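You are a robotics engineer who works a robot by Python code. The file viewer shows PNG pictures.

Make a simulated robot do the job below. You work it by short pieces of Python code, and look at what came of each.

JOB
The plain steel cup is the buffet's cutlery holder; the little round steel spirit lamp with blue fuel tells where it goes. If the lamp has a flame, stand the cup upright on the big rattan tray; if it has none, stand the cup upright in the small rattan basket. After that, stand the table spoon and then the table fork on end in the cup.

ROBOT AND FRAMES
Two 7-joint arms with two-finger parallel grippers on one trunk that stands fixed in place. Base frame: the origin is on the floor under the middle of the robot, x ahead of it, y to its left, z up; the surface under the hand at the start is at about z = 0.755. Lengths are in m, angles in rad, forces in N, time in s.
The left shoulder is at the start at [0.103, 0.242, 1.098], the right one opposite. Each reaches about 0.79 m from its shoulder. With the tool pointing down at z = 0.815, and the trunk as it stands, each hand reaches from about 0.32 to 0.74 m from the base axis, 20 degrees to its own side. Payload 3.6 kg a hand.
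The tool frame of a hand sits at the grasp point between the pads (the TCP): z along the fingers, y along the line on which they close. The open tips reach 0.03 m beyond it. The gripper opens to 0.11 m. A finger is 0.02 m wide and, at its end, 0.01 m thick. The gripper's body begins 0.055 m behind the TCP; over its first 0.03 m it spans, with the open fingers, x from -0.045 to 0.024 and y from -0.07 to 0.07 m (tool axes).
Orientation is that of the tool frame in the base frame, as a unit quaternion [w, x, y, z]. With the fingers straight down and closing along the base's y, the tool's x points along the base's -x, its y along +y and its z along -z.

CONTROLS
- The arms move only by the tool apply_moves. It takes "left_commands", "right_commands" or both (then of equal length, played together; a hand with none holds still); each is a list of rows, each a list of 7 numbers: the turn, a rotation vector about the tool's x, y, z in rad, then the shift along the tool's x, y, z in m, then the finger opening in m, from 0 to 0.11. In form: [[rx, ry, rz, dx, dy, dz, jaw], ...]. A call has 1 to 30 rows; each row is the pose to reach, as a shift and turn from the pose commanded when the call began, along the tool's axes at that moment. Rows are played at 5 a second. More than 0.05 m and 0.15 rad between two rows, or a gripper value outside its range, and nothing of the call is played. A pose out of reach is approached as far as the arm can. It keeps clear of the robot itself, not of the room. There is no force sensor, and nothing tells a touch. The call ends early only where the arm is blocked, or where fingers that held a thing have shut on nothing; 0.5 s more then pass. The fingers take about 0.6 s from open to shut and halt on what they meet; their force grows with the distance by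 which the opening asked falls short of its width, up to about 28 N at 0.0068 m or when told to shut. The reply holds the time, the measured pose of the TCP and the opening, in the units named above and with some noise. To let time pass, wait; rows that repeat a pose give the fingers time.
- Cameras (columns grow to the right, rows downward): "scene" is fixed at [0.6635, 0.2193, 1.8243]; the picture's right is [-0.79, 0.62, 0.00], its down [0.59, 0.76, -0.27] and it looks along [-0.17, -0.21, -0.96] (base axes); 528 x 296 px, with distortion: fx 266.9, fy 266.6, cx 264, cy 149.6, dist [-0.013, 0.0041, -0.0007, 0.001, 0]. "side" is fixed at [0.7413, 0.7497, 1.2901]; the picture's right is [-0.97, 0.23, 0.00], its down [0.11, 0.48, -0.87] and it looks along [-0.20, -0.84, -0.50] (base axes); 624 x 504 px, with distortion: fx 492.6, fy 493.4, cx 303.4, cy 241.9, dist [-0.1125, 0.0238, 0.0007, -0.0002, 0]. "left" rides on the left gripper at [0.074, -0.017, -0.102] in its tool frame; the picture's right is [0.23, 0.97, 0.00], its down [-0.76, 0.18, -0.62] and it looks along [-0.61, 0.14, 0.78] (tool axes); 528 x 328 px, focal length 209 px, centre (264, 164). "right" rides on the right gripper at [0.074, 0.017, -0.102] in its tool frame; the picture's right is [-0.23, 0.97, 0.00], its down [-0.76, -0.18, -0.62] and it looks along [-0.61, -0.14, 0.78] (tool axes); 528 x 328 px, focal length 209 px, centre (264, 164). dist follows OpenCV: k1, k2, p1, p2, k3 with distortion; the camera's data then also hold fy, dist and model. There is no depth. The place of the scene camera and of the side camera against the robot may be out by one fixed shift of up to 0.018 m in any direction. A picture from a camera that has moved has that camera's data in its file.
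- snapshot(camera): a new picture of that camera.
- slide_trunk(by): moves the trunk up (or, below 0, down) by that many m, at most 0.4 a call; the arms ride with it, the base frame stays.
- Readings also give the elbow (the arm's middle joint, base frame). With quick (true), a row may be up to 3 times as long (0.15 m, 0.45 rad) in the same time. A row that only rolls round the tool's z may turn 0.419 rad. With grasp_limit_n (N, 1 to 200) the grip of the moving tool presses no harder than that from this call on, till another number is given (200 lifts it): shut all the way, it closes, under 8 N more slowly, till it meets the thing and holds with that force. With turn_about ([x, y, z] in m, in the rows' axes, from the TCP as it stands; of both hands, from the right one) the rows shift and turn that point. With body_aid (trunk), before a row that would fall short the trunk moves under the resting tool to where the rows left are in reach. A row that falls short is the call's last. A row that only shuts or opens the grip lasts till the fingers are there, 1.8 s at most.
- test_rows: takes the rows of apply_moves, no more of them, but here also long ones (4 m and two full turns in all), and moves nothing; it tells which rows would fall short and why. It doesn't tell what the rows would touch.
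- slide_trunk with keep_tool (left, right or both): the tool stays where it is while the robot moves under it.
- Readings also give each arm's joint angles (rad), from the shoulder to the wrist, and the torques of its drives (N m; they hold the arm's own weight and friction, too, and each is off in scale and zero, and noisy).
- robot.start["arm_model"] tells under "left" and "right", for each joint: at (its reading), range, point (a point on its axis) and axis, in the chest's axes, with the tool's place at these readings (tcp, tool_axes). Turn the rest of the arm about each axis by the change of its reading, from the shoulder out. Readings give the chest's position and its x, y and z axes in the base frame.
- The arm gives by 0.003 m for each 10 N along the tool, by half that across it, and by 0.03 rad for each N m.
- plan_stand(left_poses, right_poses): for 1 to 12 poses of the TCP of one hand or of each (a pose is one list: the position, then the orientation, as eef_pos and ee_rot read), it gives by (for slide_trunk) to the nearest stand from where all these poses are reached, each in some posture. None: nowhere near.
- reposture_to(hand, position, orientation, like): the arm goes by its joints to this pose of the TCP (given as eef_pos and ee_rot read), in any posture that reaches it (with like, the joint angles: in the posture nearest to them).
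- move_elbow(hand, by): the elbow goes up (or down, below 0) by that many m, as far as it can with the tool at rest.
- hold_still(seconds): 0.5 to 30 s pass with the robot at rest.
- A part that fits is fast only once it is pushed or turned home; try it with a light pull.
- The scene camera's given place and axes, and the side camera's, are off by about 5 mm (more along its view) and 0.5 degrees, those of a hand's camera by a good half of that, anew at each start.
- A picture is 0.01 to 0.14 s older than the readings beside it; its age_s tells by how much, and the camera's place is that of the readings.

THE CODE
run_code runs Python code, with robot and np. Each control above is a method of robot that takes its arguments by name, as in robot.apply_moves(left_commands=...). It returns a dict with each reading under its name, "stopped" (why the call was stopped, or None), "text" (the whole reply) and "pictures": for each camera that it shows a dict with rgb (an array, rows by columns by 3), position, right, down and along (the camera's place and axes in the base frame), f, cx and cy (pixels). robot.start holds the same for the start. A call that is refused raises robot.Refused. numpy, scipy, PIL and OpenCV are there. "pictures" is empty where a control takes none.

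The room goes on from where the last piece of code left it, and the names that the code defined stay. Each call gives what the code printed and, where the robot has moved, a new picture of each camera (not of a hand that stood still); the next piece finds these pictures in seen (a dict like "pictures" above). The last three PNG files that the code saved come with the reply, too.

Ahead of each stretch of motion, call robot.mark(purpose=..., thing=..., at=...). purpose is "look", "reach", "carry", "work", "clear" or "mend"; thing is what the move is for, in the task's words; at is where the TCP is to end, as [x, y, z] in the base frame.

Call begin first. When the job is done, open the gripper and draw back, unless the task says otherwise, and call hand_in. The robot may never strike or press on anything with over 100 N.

Request:
begin()

```text
The code runs in /workdir/runs/start0.
time_s: 0.0
left_eef_pos: [0.4887, 0.1841, 1.0565]
left_ee_rot: [0.0, -0.001, 1.0, 0.0]
left_finger_gap: 0.1101
left_joint angles: [2.194, 0.721, -1.597, 1.813, 2.649, -2.135, 1.854]
left_joint torques: [15.25, -2.81, 7.49, -2.46, 0.02, -0.13, 0.29]
left_elbow: [0.3378, 0.4248, 1.1937]
right_eef_pos: [0.5098, -0.2571, 1.1203]
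right_ee_rot: [0.0, -0.001, 1.0, -0.001]
right_finger_gap: 0.11
right_joint angles: [2.402, 0.796, -1.733, 1.614, 2.833, -2.29, 1.672]
right_joint torques: [14.42, -2.47, 5.63, -3.6, 0.09, 0.01, -0.01]
right_elbow: [0.303, -0.4432, 1.2294]
trunk travel left (down, up): [-0.216, 0.547]
chest position: [0.0861, -0.0006, 1.1031]
chest axes: [[0.9723, 0.0002, -0.2336], [-0.0002, 1.0, 0.0], [0.2336, 0.0, 0.9723]]
at 0 s; pictures: scene, right, left, side
```

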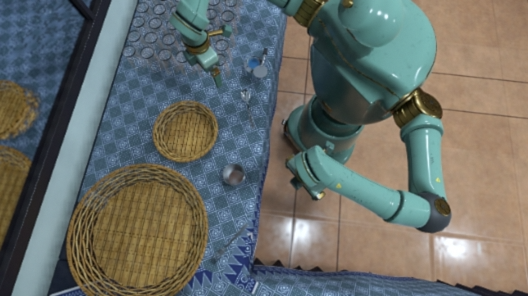

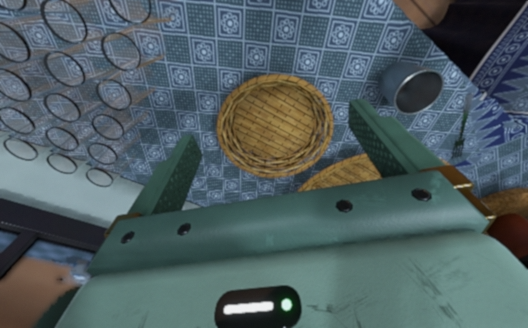

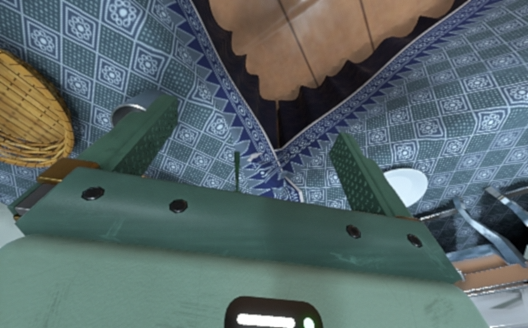

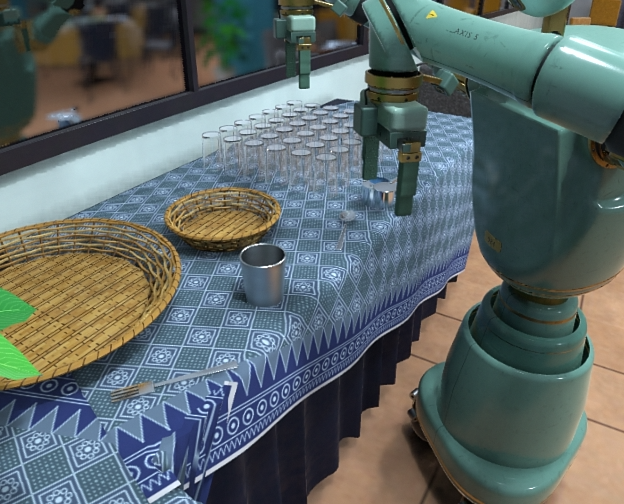

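```python
import cv2, json
from PIL import Image
print(robot.start.keys())
print(robot.start['text'])
for k,p in robot.start['pictures'].items():
    print(k,{a:(b if a!='rgb' else b.shape) for a,b in p.items()})
print(robot.start['arm_model'])
def crop(p,box,s,name):
    im=p['rgb'] if isinstance(p,dict) else p
    x0,y0,x1,y1=box
    c=cv2.resize(np.ascontiguousarray(im[y0:y1,x0:x1]),None,fx=s,fy=s,interpolation=cv2.INTER_CUBIC)
    Image.fromarray(np.clip(c,0,255).astype(np.uint8)).save(name)
P=robot.start['pictures']
crop(P['scene'],(200,30,320,130),8,'a.png')
crop(P['side'],(320,150,440,260),8,'b.png')
crop(P['scene'],(40,0,360,296),3,'c.png')
```

```text
dict_keys(['stopped', 'text', 'time_s', 'left_eef_pos', 'left_ee_rot', 'left_finger_gap', 'left_joint angles', 'left_joint torques', 'left_elbow', 'right_eef_pos', 'right_ee_rot', 'right_finger_gap', 'right_joint angles', 'right_joint torques', 'right_elbow', 'trunk travel left (down, up)', 'chest position', 'chest axes', 'pictures', 'arm_model'])
time_s: 0.0
left_eef_pos: [0.4887, 0.1841, 1.0565]
left_ee_rot: [0.0, -0.001, 1.0, 0.0]
left_finger_gap: 0.1101
left_joint angles: [2.194, 0.721, -1.597, 1.813, 2.649, -2.135, 1.854]
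left_joint torques: [15.25, -2.81, 7.49, -2.46, 0.02, -0.13, 0.29]
left_elbow: [0.3378, 0.4248, 1.1937]
right_eef_pos: [0.5098, -0.2571, 1.1203]
right_ee_rot: [0.0, -0.001, 1.0, -0.001]
right_finger_gap: 0.11
right_joint angles: [2.402, 0.796, -1.733, 1.614, 2.833, -2.29, 1.672]
right_joint torques: [14.42, -2.47, 5.63, -3.6, 0.09, 0.01, -0.01]
right_elbow: [0.303, -0.4432, 1.2294]
trunk travel left (down, up): [-0.216, 0.547]
chest position: [0.0861, -0.0006, 1.1031]
chest axes: [[0.9723, 0.0002, -0.2336], [-0.0002, 1.0, 0.0], [0.2336, 0.0, 0.9723]]
scene {'position': array([0.6635, 0.2193, 1.8243]), 'right': array([-0.7871,  0.6168,  0.    ]), 'down': array([ 0.5942,  0.7582, -0.2686]), 'along': array([-0.1657, -0.2114, -0.9632]), 'f': 266.9, 'cx': 264.0, 'cy': 149.6, 'fy': 266.6, 'dist': array([-0.013 ,  0.0041, -0.0007,  0.001 ,  0.    ]), 'model': 'radial', 'age_s': 0.02, 'rgb': (296, 528, 3)}
right {'position': array([ 0.4359, -0.2407,  1.2217]), 'right': array([ 2.268e-01,  9.739e-01, -8.000e-04]), 'down': array([ 0.7605, -0.1766,  0.6248]), 'along': array([ 0.6084, -0.1423, -0.7807]), 'f': 208.9, 'cx': 264.0, 'cy': 164.0, 'age_s': 0.025, 'rgb': (328, 528, 3)}
left {'position': array([0.4142, 0.1673, 1.1568]), 'right': array([-2.281e-01,  9.737e-01,  7.000e-04]), 'down': array([0.7617, 0.1779, 0.6231]), 'along': array([ 0.6065,  0.1427, -0.7822]), 'f': 208.9, 'cx': 264.0, 'cy': 164.0, 'age_s': 0.042, 'rgb': (328, 528, 3)}
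side {'position': array([0.7413, 0.7497, 1.2901]), 'right': array([-0.9736,  0.2285,  0.    ]), 'down': array([ 0.1136,  0.4842, -0.8676]), 'along': array([-0.1982, -0.8446, -0.4973]), 'f': 492.6, 'cx': 303.4, 'cy': 241.9, 'fy': 493.4, 'dist': array([-0.1125,  0.0238,  0.0007, -0.0002,  0.    ]), 'model': 'radial', 'age_s': 0.026, 'rgb': (504, 624, 3)}
{'left': {'at': [2.19423, 0.72065, -1.59698, 1.81427, 2.64941, -2.13506, 1.85424], 'range': [[-1.15192, 2.96706], [-0.40143, 2.56563], [-2.56563, 2.56563], [0.03491, 2.51327], [-2.86234, 2.86234], [-2.86234, 2.86234], [-3.00197, 3.00197]], 'point': [[0.0192, 0.1737, 0.0001], [0.0192, 0.2417, 0.0001], [0.0763, 0.3035, 0.0412], [0.2255, 0.4257, 0.1477], [0.2824, 0.3573, 0.1855], [0.3582, 0.1834, 0.2341], [0.371, 0.1834, 0.1806]], 'axis': [[0.0, -1.0, 0.0], [-0.5843, 0.0, 0.8115], [-0.6097, -0.6599, -0.439], [0.5701, 0.0196, -0.8213], [-0.3874, 0.888, -0.2477], [-0.9253, 0.2412, 0.2926], [-0.2331, -0.0002, 0.9725]], 'slides': [False, False, False, False, False, False, False], 'tcp': [0.4025, 0.1834, 0.0493], 'tool_axes': [[-0.9725, -0.0011, -0.2331], [-0.0011, 1.0, 0.0], [0.2331, 0.0002, -0.9725]]}, 'right': {'at': [2.40157, 0.79622, -1.73329, 1.6153, 2.83302, -2.29057, 1.6715], 'range': [[-1.15192, 2.96706], [-0.40143, 2.56563], [-2.56563, 2.56563], [0.03491, 2.51327], [-2.86234, 2.86234], [-2.86234, 2.86234], [-3.00197, 3.00197]], 'point': [[0.0192, -0.1736, 0.0001], [0.0192, -0.2417, 0.0001], [0.0633, -0.3086, 0.0485], [0.1836, -0.4445, 0.1734], [0.2509, -0.398, 0.2248], [0.3632, -0.2567, 0.301], [0.3761, -0.2568, 0.2475]], 'axis': [[0.0, -1.0, 0.0], [0.7389, 0.0, -0.6738], [0.4713, -0.7147, 0.5169], [-0.6513, 0.1132, 0.7503], [0.5732, 0.7213, 0.3887], [0.9548, 0.0877, -0.284], [0.2349, -0.0012, -0.972]], 'slides': [False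, False, False, False, False, False, False], 'tcp': [0.4078, -0.2569, 0.1163], 'tool_axes': [[-0.972, -0.0015, -0.2349], [-0.0011, 1.0, -0.0015], [0.2349, -0.0012, -0.972]]}}
at 0 s; pictures: a.png, b.png, c.png
```

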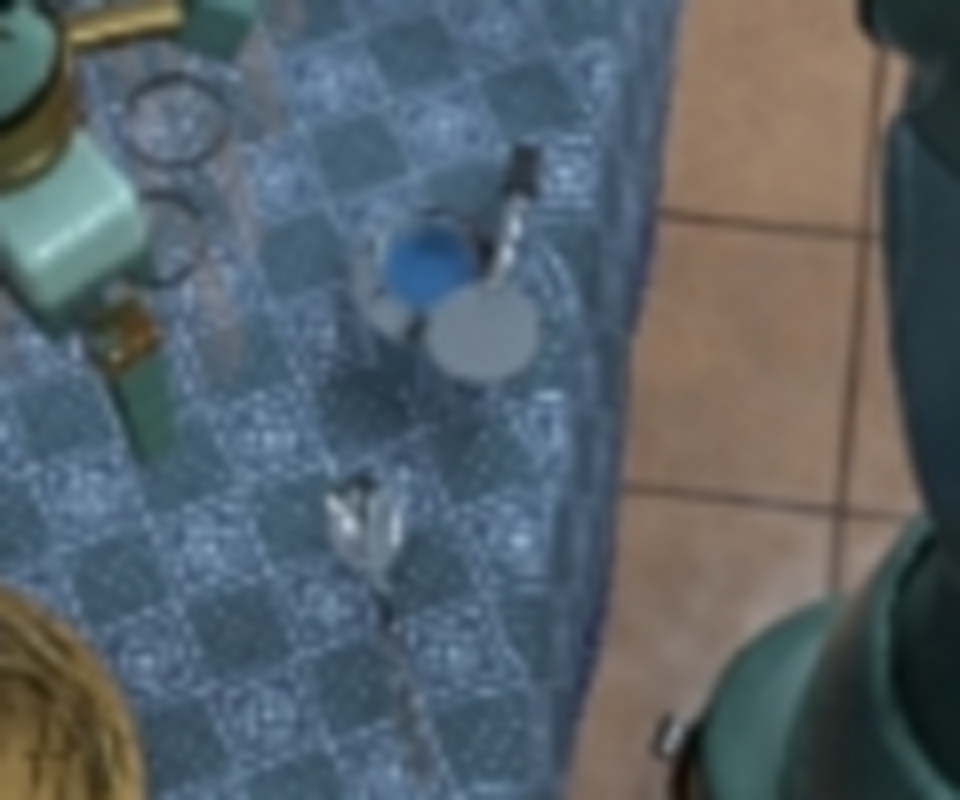

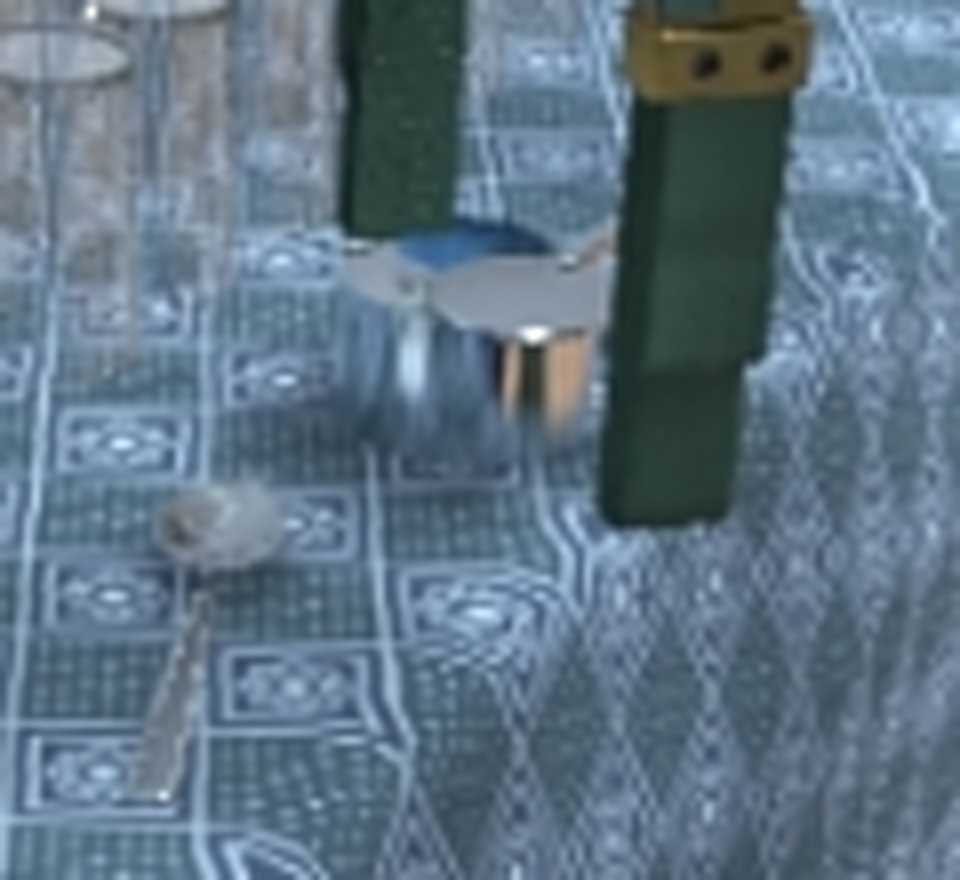

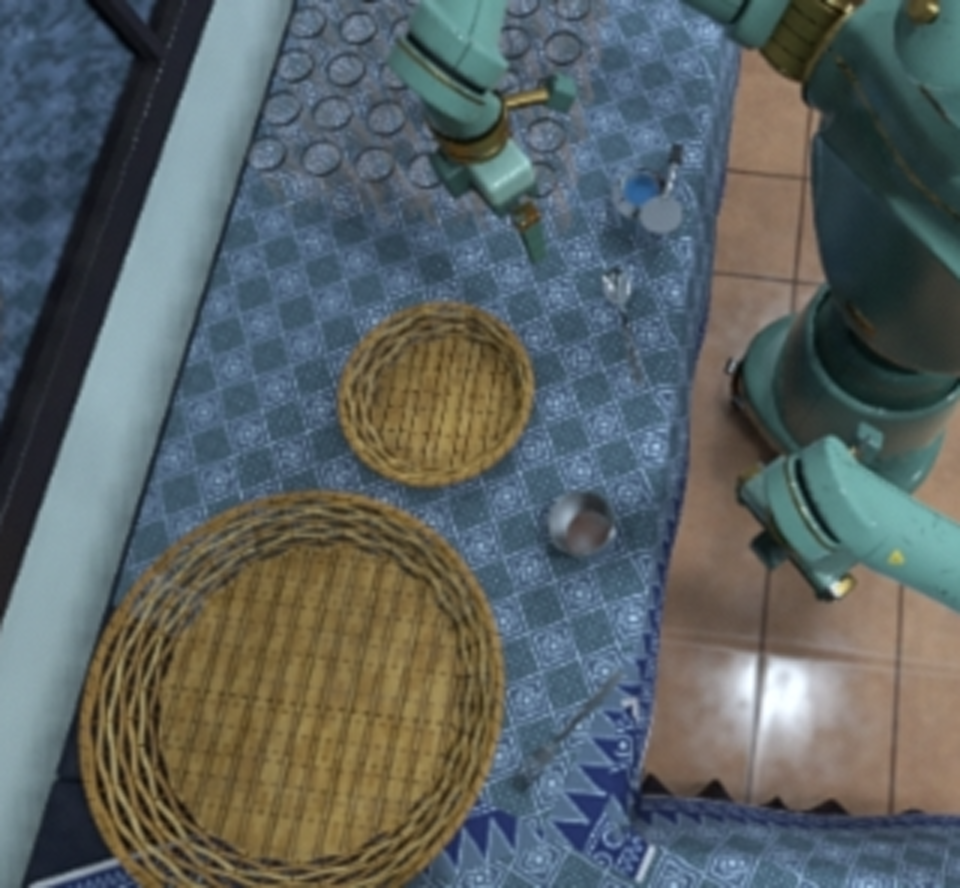

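```python
from scipy.spatial.transform import Rotation as Rot
def K(p):
    return np.array([[p['f'],0,p['cx']],[0,p.get('fy',p['f']),p['cy']],[0,0,1.]]), np.array(p.get('dist',np.zeros(5)),float)
def Rc(p):
    M=np.stack([p['right'],p['down'],p['along']],1)
    u,s,vt=np.linalg.svd(M); return u@vt
def ray(p,uv):
    k,d=K(p)
    n=cv2.undistortPoints(np.array([[uv]],float),k,d)[0,0]
    v=Rc(p)@np.array([n[0],n[1],1.]); return v/np.linalg.norm(v)
def onz(p,uv,z):
    v=ray(p,uv); o=np.array(p['position']); return o+v*(z-o[2])/v[2]
def proj(p,X):
    k,d=K(p); X=np.atleast_2d(np.array(X,float))
    Xc=(X-p['position'])@Rc(p)
    uv,_=cv2.projectPoints(Xc,np.zeros(3),np.zeros(3),k,d); return uv[:,0]
def tri(obs):
    A=np.zeros((3,3));b=np.zeros(3)
    for p,uv in obs:
        v=ray(p,uv);M=np.eye(3)-np.outer(v,v);A+=M;b+=M@p['position']
    X=np.linalg.solve(A,b)
    return X,[np.round(proj(p,X)[0]-uv,1) for p,uv in obs]
def snapavg(cam,n=8):
    L=[robot.snapshot(camera=cam)['pictures'][cam] for i in range(n)]
    p=dict(L[-1]); st=np.stack([q['rgb'] for q in L]).astype(np.float32)
    p['rgb']=st.mean(0); p['stack']=st
    for k in ('position','right','down','along'):
        p[k]=np.mean([q[k] for q in L],0)
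    return p
A0={c:snapavg(c,10) for c in ('scene','side','left','right')}
st=A0['side']['stack']
tiles=[cv2.resize(s[135:215,350:410],None,fx=4,fy=4,interpolation=cv2.INTER_CUBIC) for s in st[:8]]
Image.fromarray(np.clip(np.vstack([np.hstack(tiles[:4]),np.hstack(tiles[4:])]),0,255).astype(np.uint8)).save('a.png')
st=A0['scene']['stack']
tiles=[cv2.resize(s[40:90,230:280],None,fx=5,fy=5,interpolation=cv2.INTER_CUBIC) for s in st[:8]]
Image.fromarray(np.clip(np.vstack([np.hstack(tiles[:4]),np.hstack(tiles[4:])]),0,255).astype(np.uint8)).save('b.png')
crop(A0['side'],(0,100,480,504),2.5,'c.png')
print(robot.snapshot(camera='side')['text'])
```

```text
taken
at 0 s; pictures: a.png, b.png, c.png
```

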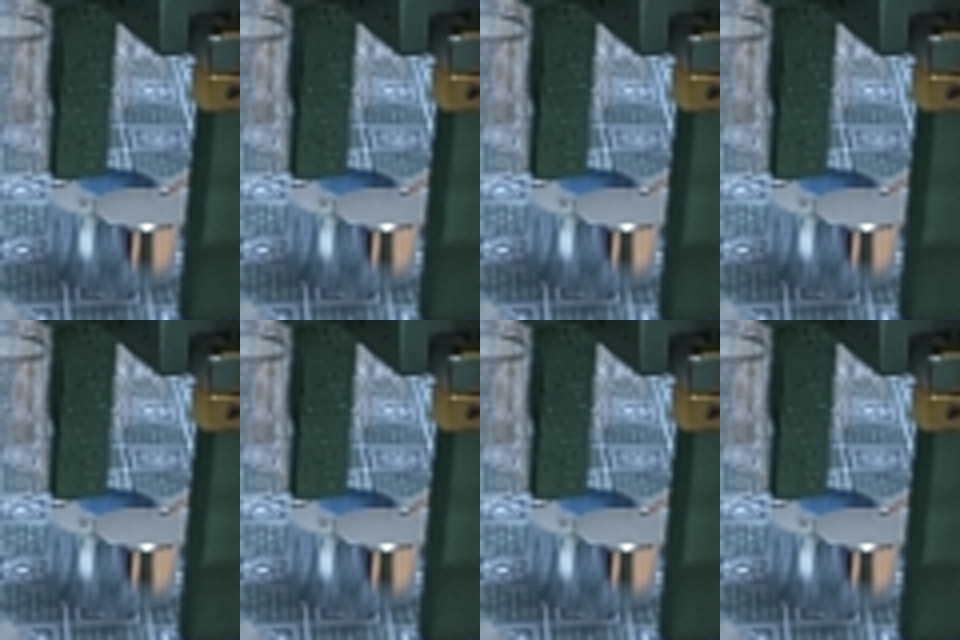

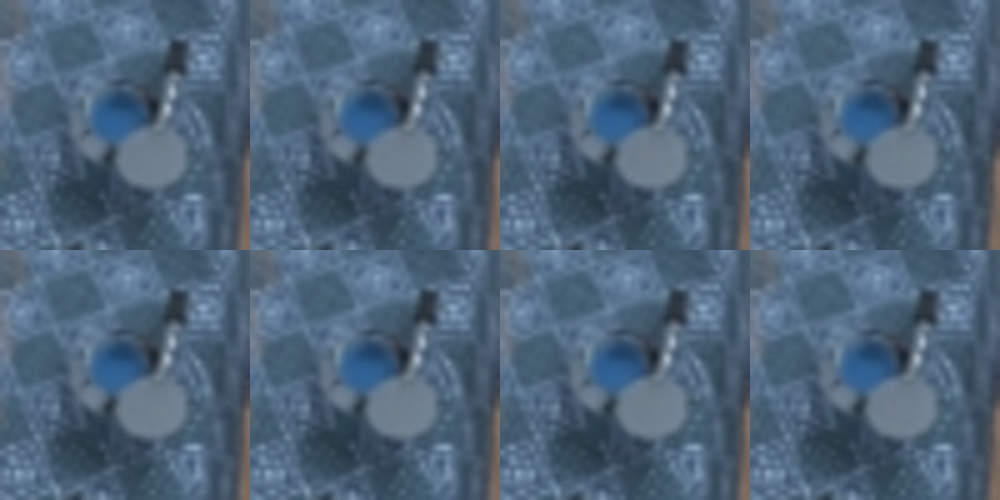

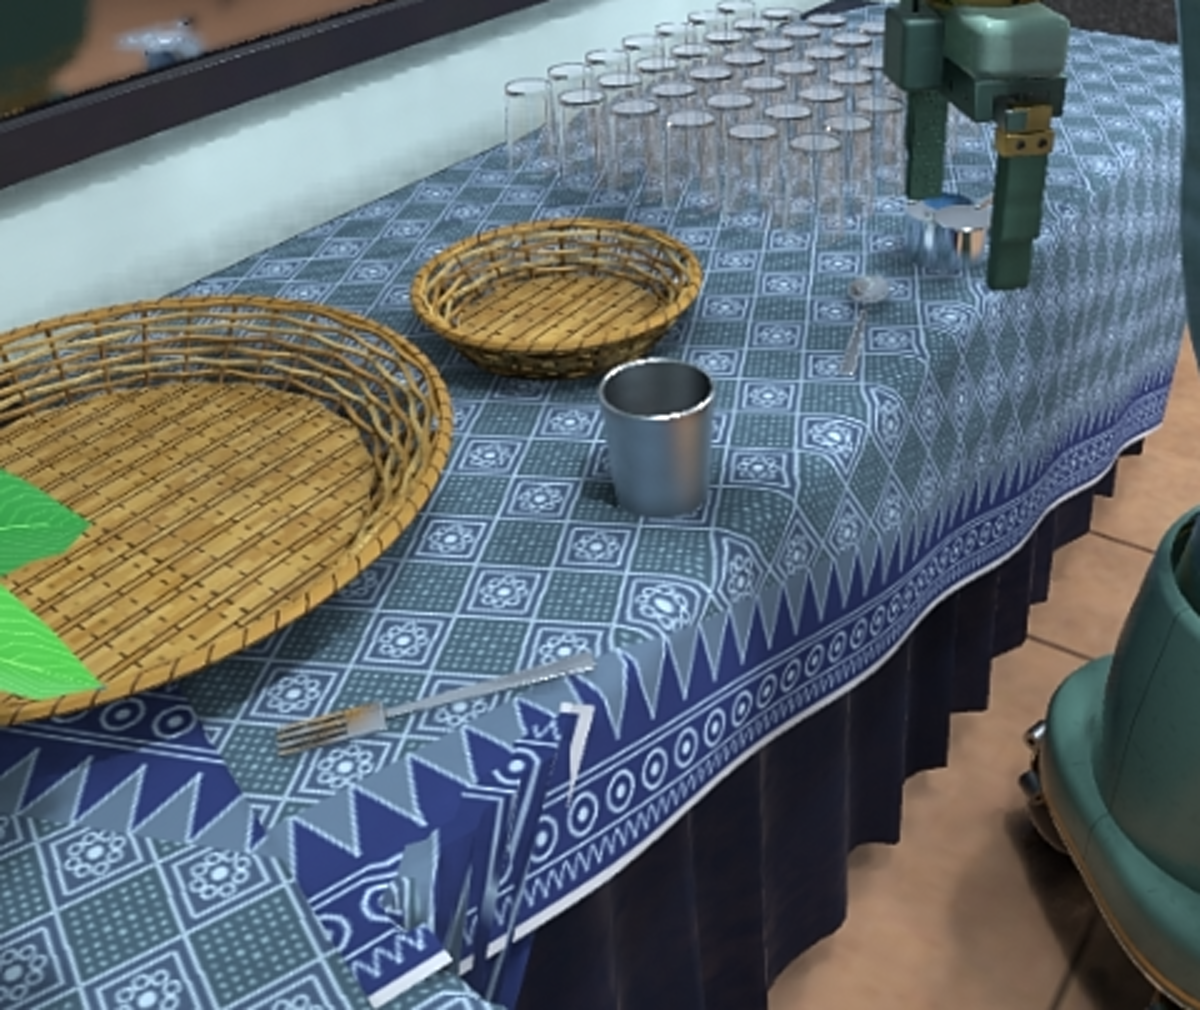

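```python
def grid(p,box,s,name=None,step=10,pts=None,lines=None):
    im=p['rgb']; x0,y0,x1,y1=box
    c=np.clip(cv2.resize(np.ascontiguousarray(im[y0:y1,x0:x1]),None,fx=s,fy=s,interpolation=cv2.INTER_CUBIC),0,255).astype(np.uint8).copy()
    T=lambda u,v:(int(round((u-x0+.5)*s-.5)),int(round((v-y0+.5)*s-.5)))
    for u in range((x0+step-1)//step*step,x1,step):
        a=T(u,y0)[0]; cv2.line(c,(a,0),(a,8),(255,255,0),1); cv2.putText(c,str(u),(a-12,20),0,.4,(255,255,0),1)
        for v in range((y0+step-1)//step*step,y1,step): cv2.circle(c,T(u,v),1,(255,255,0),-1)
    for v in range((y0+step-1)//step*step,y1,step):
        a=T(x0,v)[1]; cv2.line(c,(0,a),(8,a),(255,255,0),1); cv2.putText(c,str(v),(10,a+4),0,.4,(255,255,0),1)
    if pts is not None:
        for u,v in proj(p,pts): cv2.circle(c,T(u,v),2,(255,0,0),-1)
    if lines is not None:
        for L in lines:
            cv2.polylines(c,[np.array([T(u,v) for u,v in proj(p,L)],np.int32)],False,(255,0,0),1,cv2.LINE_AA)
    if name: Image.fromarray(c).save(name)
    return c
def hs(L,name):
    h=max(c.shape[0] for c in L)
    Image.fromarray(np.hstack([np.pad(c,((0,h-c.shape[0]),(0,4),(0,0))) for c in L])).save(name)
hs([grid(A0['scene'],(212,155,256,197),10),grid(A0['side'],(228,232,298,315),6),grid(A0['right'],(370,50,455,125),6)],'a.png')
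hs([grid(A0['scene'],(200,215,260,272),8),grid(A0['left'],(215,140,265,205),7),grid(A0['right'],(435,85,490,170),6)],'b.png')
hs([grid(A0['side'],(100,350,250,410),6),grid(A0['scene'],(232,82,266,134),9),grid(A0['side'],(325,203,365,258),8)],'c.png')
```

```text
at 0 s; pictures: a.png, b.png, c.png
```

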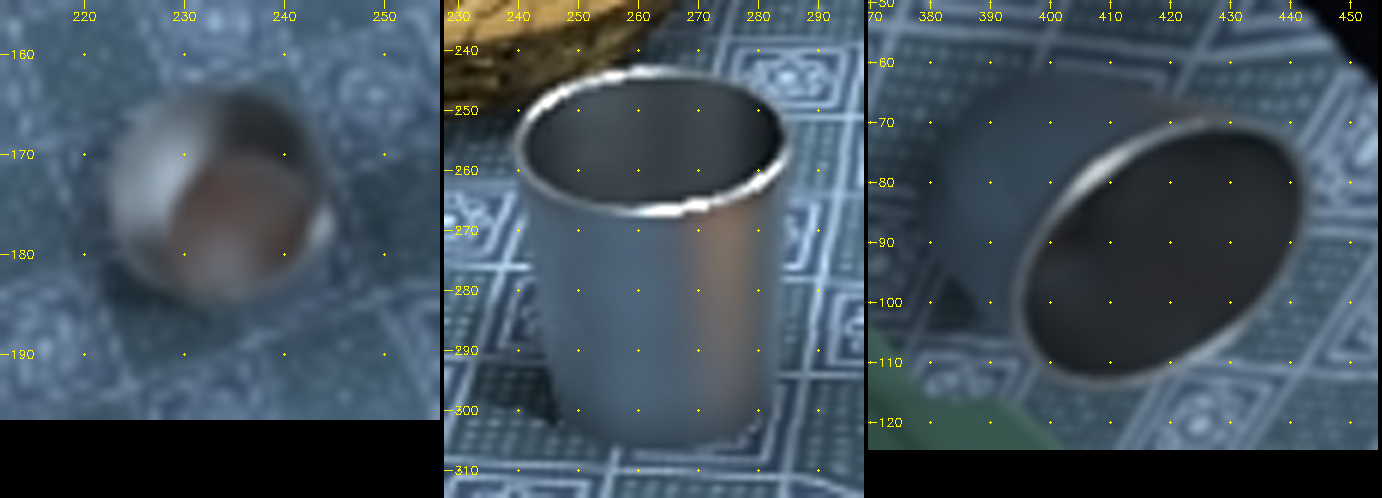

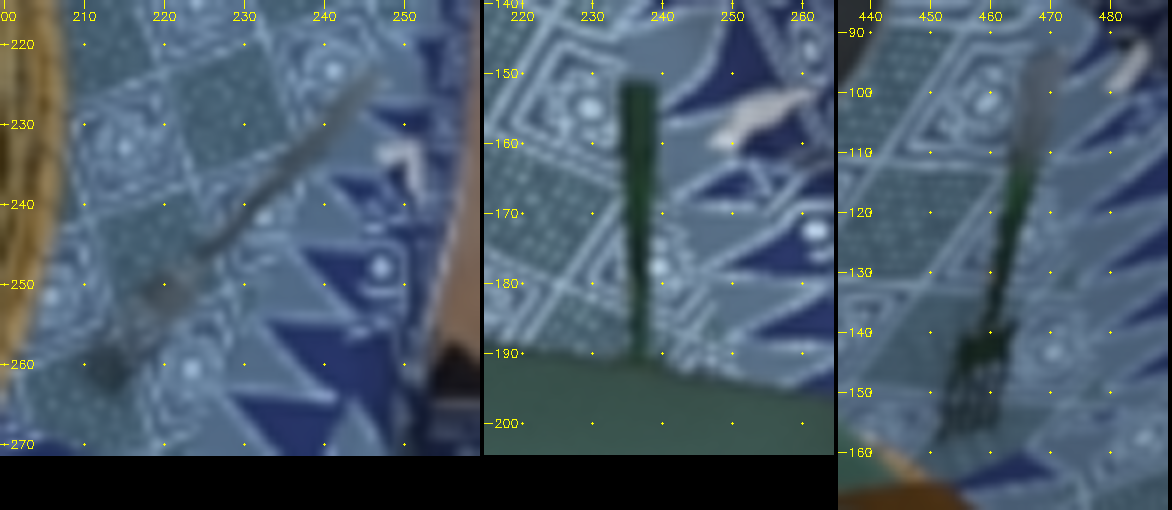

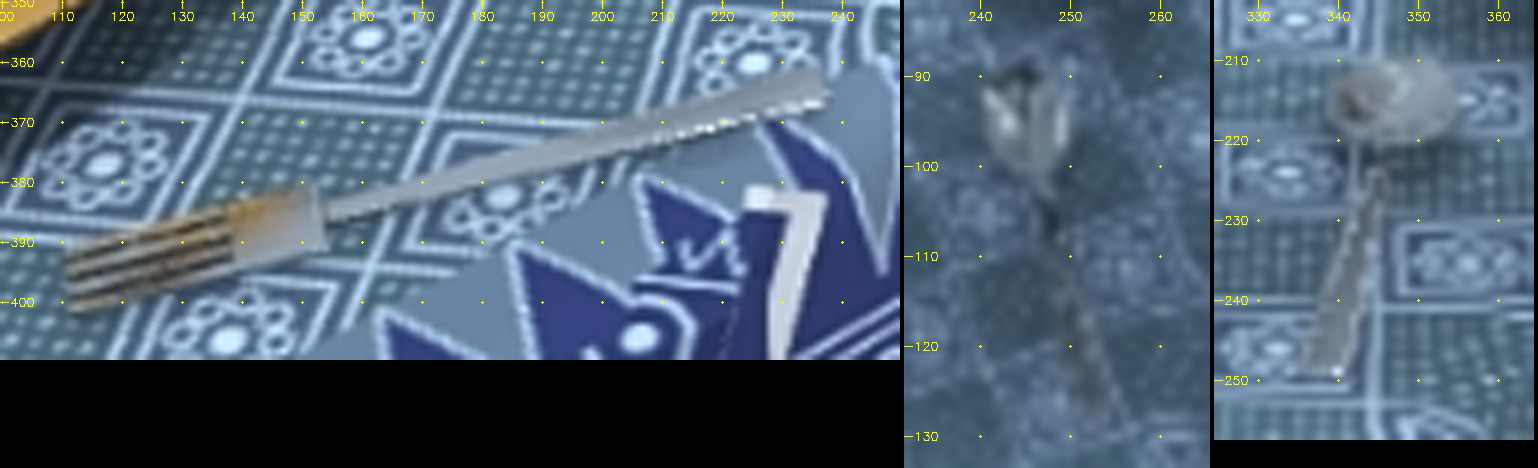

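```python
sc,sd,lf,rt=[A0[c] for c in ('scene','side','left','right')]
print('cup rim',tri([(sc,(233.3,174.5)),(sd,(262.5,255)),(rt,(418.3,92))]))
print('cup rim',tri([(sc,(233.3,174.5)),(sd,(262.5,255))]))
print('fork end',tri([(sc,(246.3,224)),(sd,(237,363.7)),(lf,(236.5,151)),(rt,(469,93))]))
print('fork end',tri([(sc,(246.3,224)),(sd,(237,363.7))]),tri([(lf,(236.5,151)),(rt,(469,93))]))
print('fork tip',tri([(sc,(211,262.5)),(sd,(110.5,396.5)),(rt,(456,158))]))
print('spoon end',tri([(sc,(252.8,127.5)),(sd,(338,249.2))]))
print('spoon tip',tri([(sc,(244.2,88.3)),(sd,(348,209.5))]))
def ortho(p,x0,x1,y0,y1,z,res=0.001):
    xs=np.arange(x1,x0,-res); ys=np.arange(y1,y0,-res)
    X,Y=np.meshgrid(xs,ys,indexing='ij')
    W=np.stack([X,Y,np.full_like(X,z)],-1).reshape(-1,3)
    Xc=(W-p['position'])@Rc(p); k,d=K(p)
    x=Xc[:,0]/Xc[:,2];y=Xc[:,1]/Xc[:,2];r2=x*x+y*y
    f=1+d[0]*r2+d[1]*r2*r2
    xd=x*f+2*d[2]*x*y+d[3]*(r2+2*x*x); yd=y*f+d[2]*(r2+2*y*y)+2*d[3]*x*y
    u=k[0,0]*xd+k[0,2];v=k[1,1]*yd+k[1,2]
    u[(Xc[:,2]<0.01)|(r2>4)]=-10
    return np.clip(cv2.remap(np.asarray(p['rgb'],np.float32),u.reshape(X.shape).astype(np.float32),v.reshape(X.shape).astype(np.float32),cv2.INTER_CUBIC),0,255).astype(np.uint8)
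def og(p,x0,x1,y0,y1,z,res=0.001,step=0.05):
    c=ortho(p,x0,x1,y0,y1,z,res).copy()
    for x in np.arange(np.ceil(x0/step)*step,x1,step):
        r=int(round((x1-x)/res)); cv2.putText(c,'%.2f'%x,(0,r+4),0,.35,(255,255,0),1)
        for y in np.arange(np.ceil(y0/step)*step,y1,step):
            cv2.circle(c,(int(round((y1-y)/res)),r),1,(255,0,0),-1)
    for y in np.arange(np.ceil(y0/step)*step,y1,step):
        cv2.putText(c,'%.2f'%y,(int(round((y1-y)/res))-14,10),0,.35,(255,255,0),1)
    return c
Image.fromarray(og(sc,0.1,1.1,-0.7,0.6,0.755,0.001)).save('a.png')
hs([og(p,0.25,0.85,-0.35,0.35,0.755,0.001) for p in (sc,sd)],'b.png')
hs([og(p,0.25,0.85,-0.35,0.35,0.755,0.001) for p in (lf,rt)],'c.png')
```

```text
cup rim (array([0.64062913, 0.007351  , 0.83392522]), [array([ 0.7, -0.5]), array([0.6, 1. ]), array([-0.7,  2.5])])
cup rim (array([0.64282466, 0.00804906, 0.8365681 ]), [array([ 0.3, -0.2]), array([-0.7,  0. ])])
fork end (array([0.71283334, 0.17428832, 0.7453707 ]), [array([ 0.7, -1.5]), array([-0.1,  0.6]), array([2. , 1.5]), array([-2.2,  1.4])])
fork end (array([0.71545307, 0.17770814, 0.75022816]), [array([ 0.6, -0.4]), array([-1.7,  0.1])]) (array([0.70383445, 0.16910094, 0.75472375]), [array([-0. ,  0.4]), array([-0.1, -0.4])])
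fork tip (array([0.90433561, 0.20664022, 0.75017074]), [array([ 0.4, -0.6]), array([-2. ,  0.1]), array([ 0.2, -0.2])])
spoon end (array([ 0.45716484, -0.12477965,  0.74688656]), [array([-0.4,  0.2]), array([ 0.9, -0.1])])
spoon tip (array([ 0.377982  , -0.29456526,  0.75286554]), [array([-0.9,  0.4]), array([ 1.8, -0.2])])
at 0 s; pictures: a.png, b.png, c.png
```

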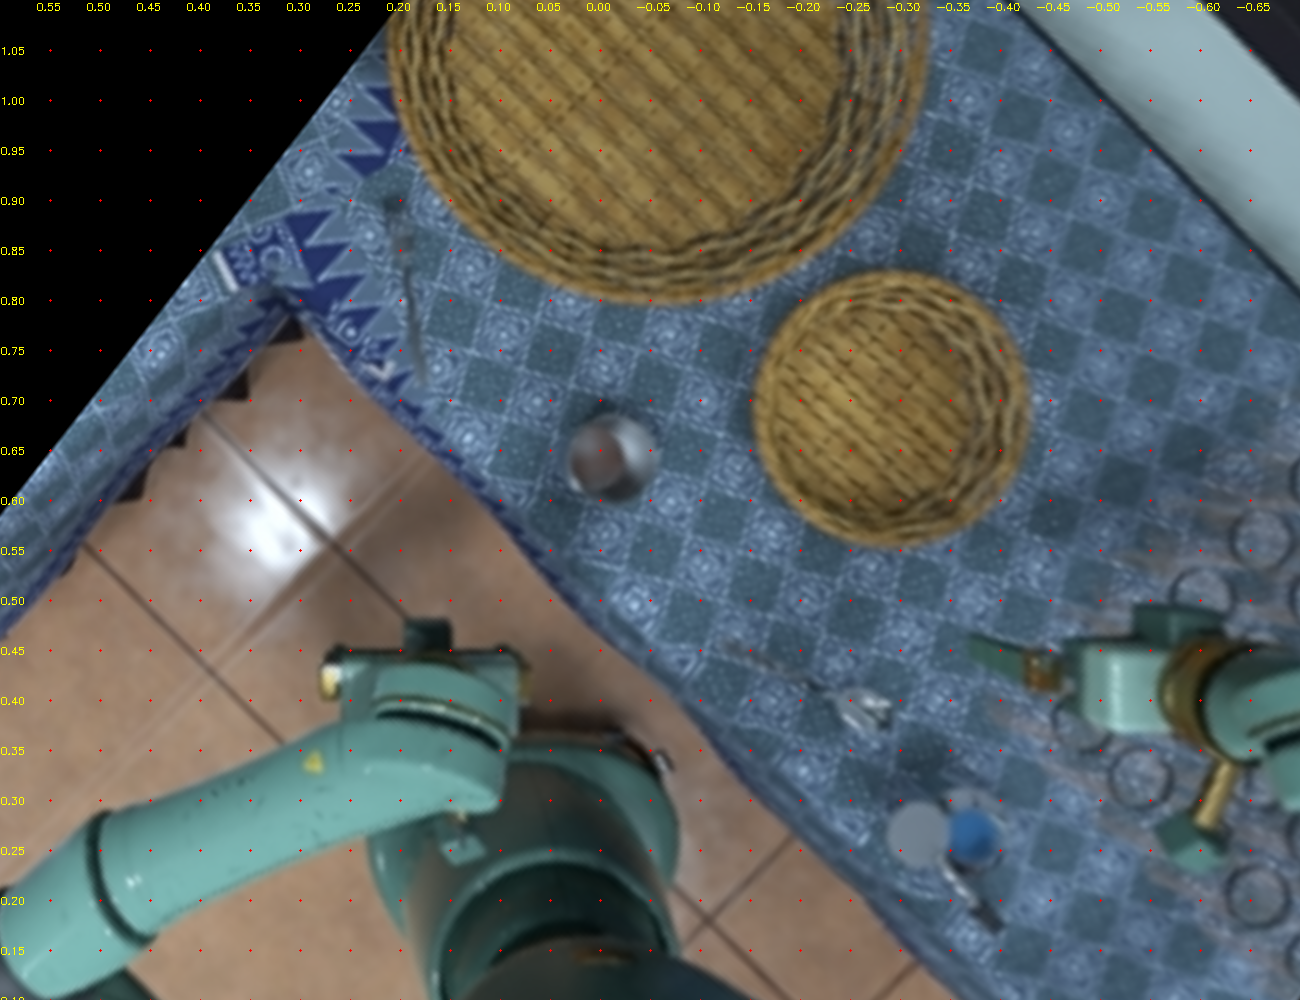

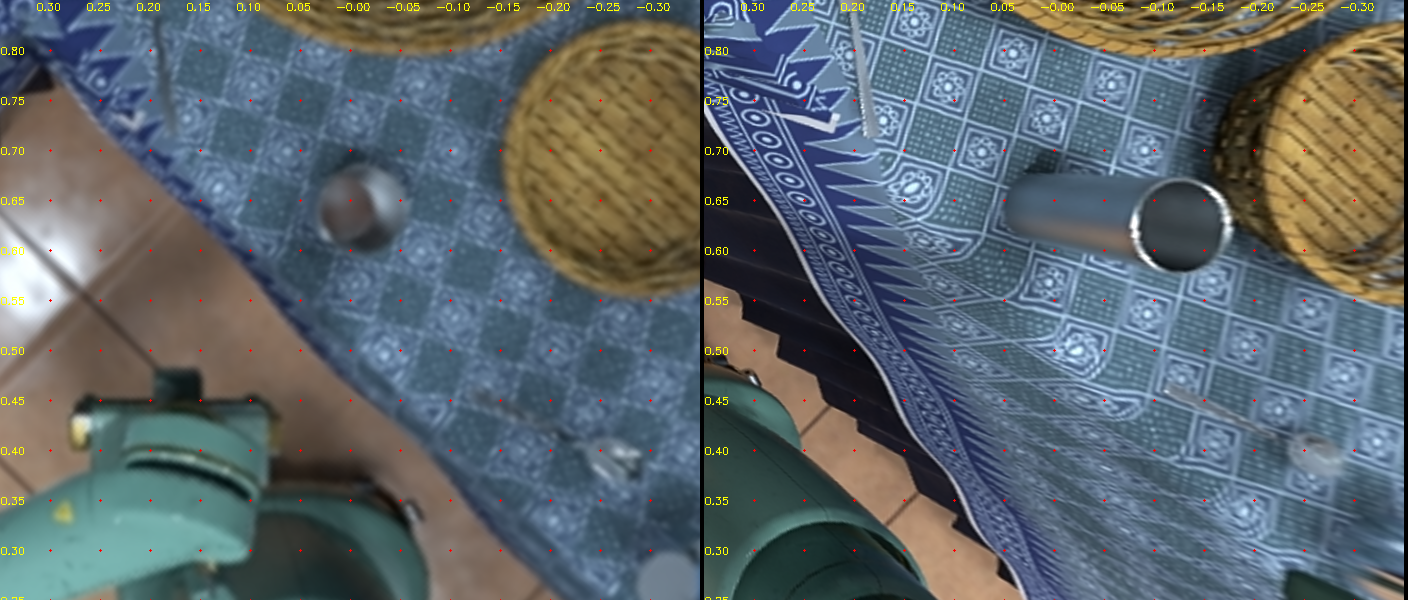

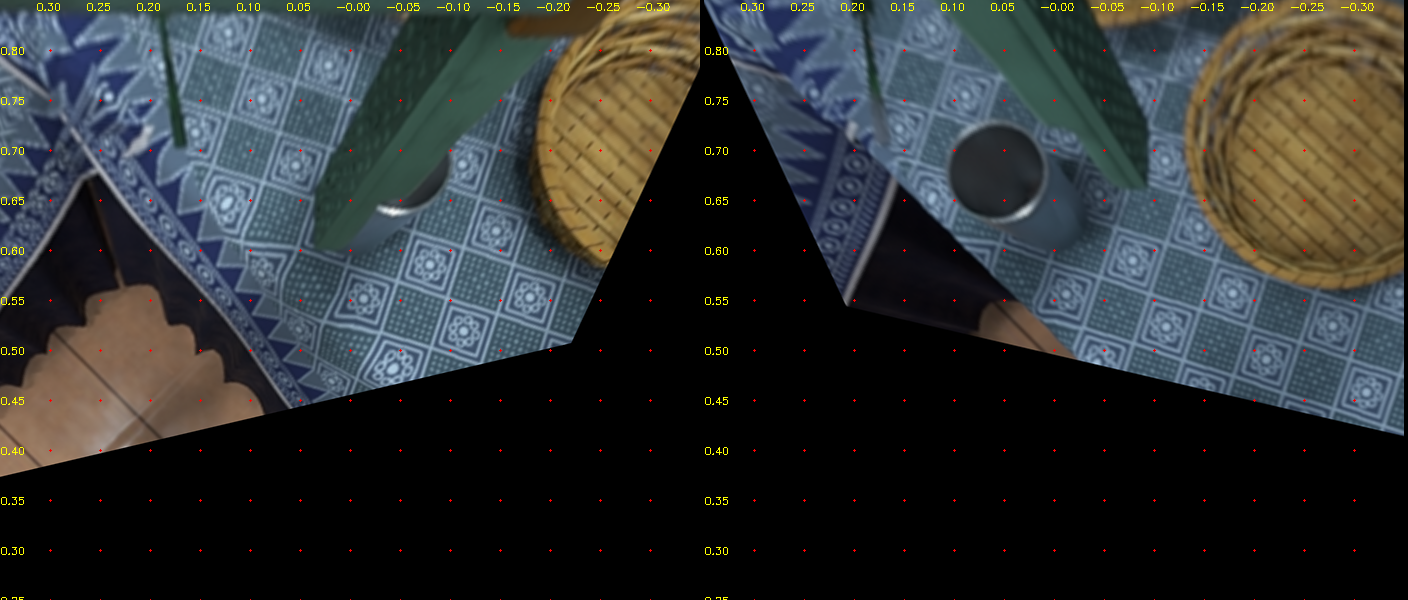

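```python
from scipy.optimize import least_squares
LAT0=np.array([0.585,-0.080,0.0662,0.0332,0.0335,-0.0665])
def latp(L,i,j): return L[0:2]+i*L[2:4]+j*L[4:6]
def gray(c): return c.astype(np.float32).mean(2)
# template from left cam
tm=gray(ortho(lf,0.585-0.024,0.585+0.0241,-0.08-0.024,-0.08+0.0241,0.755,0.0005))
def symc(p,c,z,h=0.022,s=0.009,res=0.0005):
    big=gray(ortho(p,c[0]-h-s-res/2,c[0]+h+s,c[1]-h-s-res/2,c[1]+h+s,z,res))
    if (big<2).mean()>0.15: return None,0
    big=big-cv2.GaussianBlur(big,(0,0),12)
    best=(None,-1)
    for sg in (0.5,2,4):
        t=cv2.GaussianBlur(TM,(0,0),sg)
        m=cv2.matchTemplate(big,t,cv2.TM_CCOEFF_NORMED)
        r,q=np.unravel_index(m.argmax(),m.shape)
        if r in(0,m.shape[0]-1) or q in (0,m.shape[1]-1): continue
        dr=.5*(m[r-1,q]-m[r+1,q])/(m[r-1,q]-2*m[r,q]+m[r+1,q]); dq=.5*(m[r,q-1]-m[r,q+1])/(m[r,q-1]-2*m[r,q]+m[r,q+1])
        X=np.array([c[0]+h+s-(r+dr+(t.shape[0]-1)/2)*res,c[1]+h+s-(q+dq+(t.shape[1]-1)/2)*res,z])
        if m[r,q]>best[1]: best=(X,m[r,q])
    return best
def mkT(c):
    h=0.031;res=0.0005
    t=gray(ortho(lf,c[0]-h-res/2,c[0]+h,c[1]-h-res/2,c[1]+h,0.755,res)); t=t-cv2.GaussianBlur(t,(0,0),12); t=t[18:-18,18:-18]
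    return np.ascontiguousarray(sum(np.rot90(t,k) for k in range(4))/4)
c=np.array([0.585,-0.08])
for it in range(3):
    TM=mkT(c); X,sco=symc(lf,c,0.755); c=X[:2]; print(c,sco,TM.shape)
def ontop(c):  # on the flat top, away from the edge
    e0=np.array([0.70,0.175]);e1=np.array([0.33,-0.20]);d=(e1-e0)/np.linalg.norm(e1-e0);n=np.array([-d[1],d[0]])
    return 0.035<(c-e0)@n<0.62
def findflowers(p,off=(0,0),L=LAT0,z=0.755,th=0.6):
    out=[]
    for i in range(-10,9):
        for j in range(-6,10):
            c=latp(L,i,j)
            if not ontop(c) or c[0]>1.0 or c[0]<0.15: continue
            Xw=np.array([c[0]+off[0],c[1]+off[1],z])
            if (Xw-p['position'])@p['along']<0.05: continue
            u,v=proj(p,Xw)[0]; H,W=p['rgb'].shape[:2]
            if not(5<u<W-5 and 5<v<H-5): continue
            X,s=symc(p,Xw[:2],z)
            if X is not None and s>th: out.append((i,j,proj(p,X)[0],s,X[:2]-c))
    return out
F0={}
for n,off in (('scene',(0.012,0.005)),('side',(0.015,0.02)),('left',(0,0)),('right',(0.003,0))):
    F0[n]=findflowers(A0[n],off,th=0.55)
    print(n,len(F0[n]))
    for f in F0[n]: print('  ',f[0],f[1],f[2].round(1),round(float(f[3]),2),(f[4]*1000).round(1))
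hs([grid(lf,(140,80,200,140),8),grid(lf,(315,120,375,180),8)],'a.png')
hs([grid(rt,(160,120,220,180),8),grid(rt,(335,85,395,145),8)],'b.png')
hs([grid(sd,(350,130,430,225),8),grid(sd,(270,30,325,100),8),grid(sc,(200,55,235,95),10)],'c.png')
```

```text
[ 0.58570202 -0.07977268] 0.9485522 (89, 89)
[ 0.58570691 -0.07977251] 0.96528137 (89, 89)
[ 0.5857075  -0.07977286] 0.9652828 (89, 89)
scene 30
   -7 2 [255.   45.1] 0.6 [11.2  4.4]
   -3 5 [181.6  78.9] 0.56 [14.   7.3]
   -2 1 [233.2 118.9] 0.61 [13.1  7.7]
   -2 2 [217.6 112.2] 0.6 [14.2  7.5]
   -2 5 [173.2  92.4] 0.56 [13.9  7.5]
   -2 6 [158.8  86.2] 0.65 [14.7  8.1]
   -2 8 [131.   73.8] 0.56 [14.2  9. ]
   -1 0 [240.9 140.9] 0.65 [13.6  8.2]
   -1 1 [225.  133.7] 0.55 [14.   7.6]
   -1 6 [149.9 100. ] 0.62 [15.3  8.5]
   -1 7 [135.8  93.5] 0.6 [14.8  9. ]
   0 0 [232.9 156.5] 0.62 [13.8  8.7]
   0 1 [216.8 149.1] 0.63 [14.6  8.3]
   0 6 [140.9 114.2] 0.63 [15.5  8.8]
   0 7 [126.7 107.6] 0.61 [15.1  9.7]
   1 1 [208.4 165. ] 0.65 [14.7  9.1]
   1 5 [146.6 135.9] 0.6 [15.3 10. ]
   1 6 [131.7 128.9] 0.6 [15.4  9.8]
   1 7 [117.2 122.1] 0.64 [15.4 10.3]
   2 -1 [232.7 197.3] 0.68 [14.6  9.9]
   2 0 [216.  189.3] 0.65 [15.1  9.8]
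   2 1 [199.7 181.4] 0.66 [15.1  9.8]
   2 5 [137.  151.2] 0.56 [15.8  9.7]
   2 6 [122.  144.1] 0.64 [16.3 10.3]
   3 -1 [224.1 214.8] 0.7 [15.1 10.5]
   3 0 [207.2 206.5] 0.57 [15.1 10.2]
   3 6 [112.3 159.6] 0.65 [15.8 10.8]
   4 -1 [215.2 232.9] 0.7 [15.6 11. ]
   5 -2 [223.5 260.5] 0.61 [15.9 11.3]
   5 -1 [205.9 251.5] 0.6 [16.  11.4]
side 24
   -5 2 [355.2 197. ] 0.59 [22.1 22.2]
   -4 2 [334.8 204.9] 0.67 [21.2 22.8]
   -4 3 [315.4 195.8] 0.6 [21.4 24.7]
   -4 4 [297.4 187.3] 0.58 [21.9 26.8]
   -3 1 [333.9 224. ] 0.64 [19.8 21.6]
   -3 2 [313.  213.2] 0.68 [19.9 22.2]
   -3 3 [293.8 203.4] 0.65 [20.  24.1]
   -3 4 [276.1 194.4] 0.59 [20.1 25.7]
   -3 5 [259.7 186.1] 0.65 [20.4 27.9]
   -2 0 [332.5 246.3] 0.56 [18.9 20.1]
   -2 1 [310.1 233.7] 0.67 [18.7 21.1]
   -2 2 [289.6 222.3] 0.66 [19.  23.1]
   -1 0 [306.7 257.8] 0.74 [17.6 20.1]
   -1 1 [284.5 244.4] 0.7 [17.9 21.7]
   1 1 [227.5 268.1] 0.76 [15.6 22.1]
   2 -1 [238.  318.2] 0.88 [14.4 19.5]
   2 0 [215.5 298.9] 0.84 [14.5 21.2]
   2 1 [195.5 281.6] 0.81 [14.5 22.8]
   3 -1 [201.1 336.2] 0.89 [13.4 20. ]
   3 0 [179.8 314.9] 0.88 [13.5 21.5]
   4 -2 [183.5 382. ] 0.65 [12.2 18.8]
   4 -1 [160.8 355.7] 0.9 [12.4 20.3]
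   5 -2 [137.7 406.2] 0.75 [11.2 19.3]
   5 -1 [116.9 376.9] 0.89 [11.4 20.7]
left 10
   -1 0 [80.  27.8] 0.96 [ 0.5 -0.3]
   -1 1 [42.6 40.5] 0.95 [ 0.8 -0.1]
   0 0 [111.3  74.8] 0.95 [0.7 0.2]
   0 1 [77.3 84.7] 0.94 [1.1 0.4]
   1 1 [104.9 119.7] 0.67 [1.3 1. ]
   2 -1 [186.2 135. ] 0.9 [1.1 1.4]
   2 5 [ 24.8 171.5] 0.7 [2.  3.3]
   3 -1 [200.5 161. ] 0.86 [1.6 2.1]
   3 0 [172.6 166.6] 0.83 [1.8 2. ]
   4 -1 [212.4 182.6] 0.69 [1.8 2.8]
right 25
   -4 3 [172.   17.1] 0.66 [5.2 0.5]
   -4 4 [150.2  45.8] 0.83 [4.2 2.3]
   -3 2 [229.4  22.9] 0.95 [4.8 0.4]
   -3 3 [203.3  51.7] 0.95 [4.8 0.4]
   -3 4 [180.7  76.6] 0.93 [5.  0.4]
   -3 5 [160.9  98.3] 0.87 [5.  0.4]
   -3 6 [143.5 117.4] 0.7 [4.9 0.5]
   -2 1 [285.6  28.8] 0.95 [4.8 0.8]
   -2 2 [255.9  56.8] 0.94 [4.9 0.8]
   -2 3 [230.1  81. ] 0.82 [5.1 0.8]
   -2 4 [207.5 102.2] 0.87 [5.1 0.8]
   -2 5 [187.6 120.9] 0.8 [5.  0.9]
   -2 6 [170.  137.8] 0.71 [5.7 1.1]
   -2 7 [153.9 152.7] 0.67 [5.3 0.8]
   -2 8 [139.4 166.1] 0.62 [5.4 0.4]
   -1 0 [340.1  34.5] 0.95 [4.8 1.1]
   -1 1 [307.   61.7] 0.94 [4.9 1.1]
   -1 5 [210.8 140.7] 0.65 [5.4 1.5]
   0 0 [356.8  66.5] 0.94 [4.9 1.5]
   0 1 [325.1  89.5] 0.74 [5.  1.4]
   0 6 [213.3 170.9] 0.58 [5.3 2.1]
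   1 0 [371.1  93.5] 0.74 [5.  2.1]
   1 1 [340.8 113.3] 0.58 [5.1 2.1]
   3 -1 [424.7 120.3] 0.79 [5.1 2.6]
   4 -1 [432.4 140.2] 0.72 [5.2 3. ]
at 0 s; pictures: a.png, b.png, c.png
```

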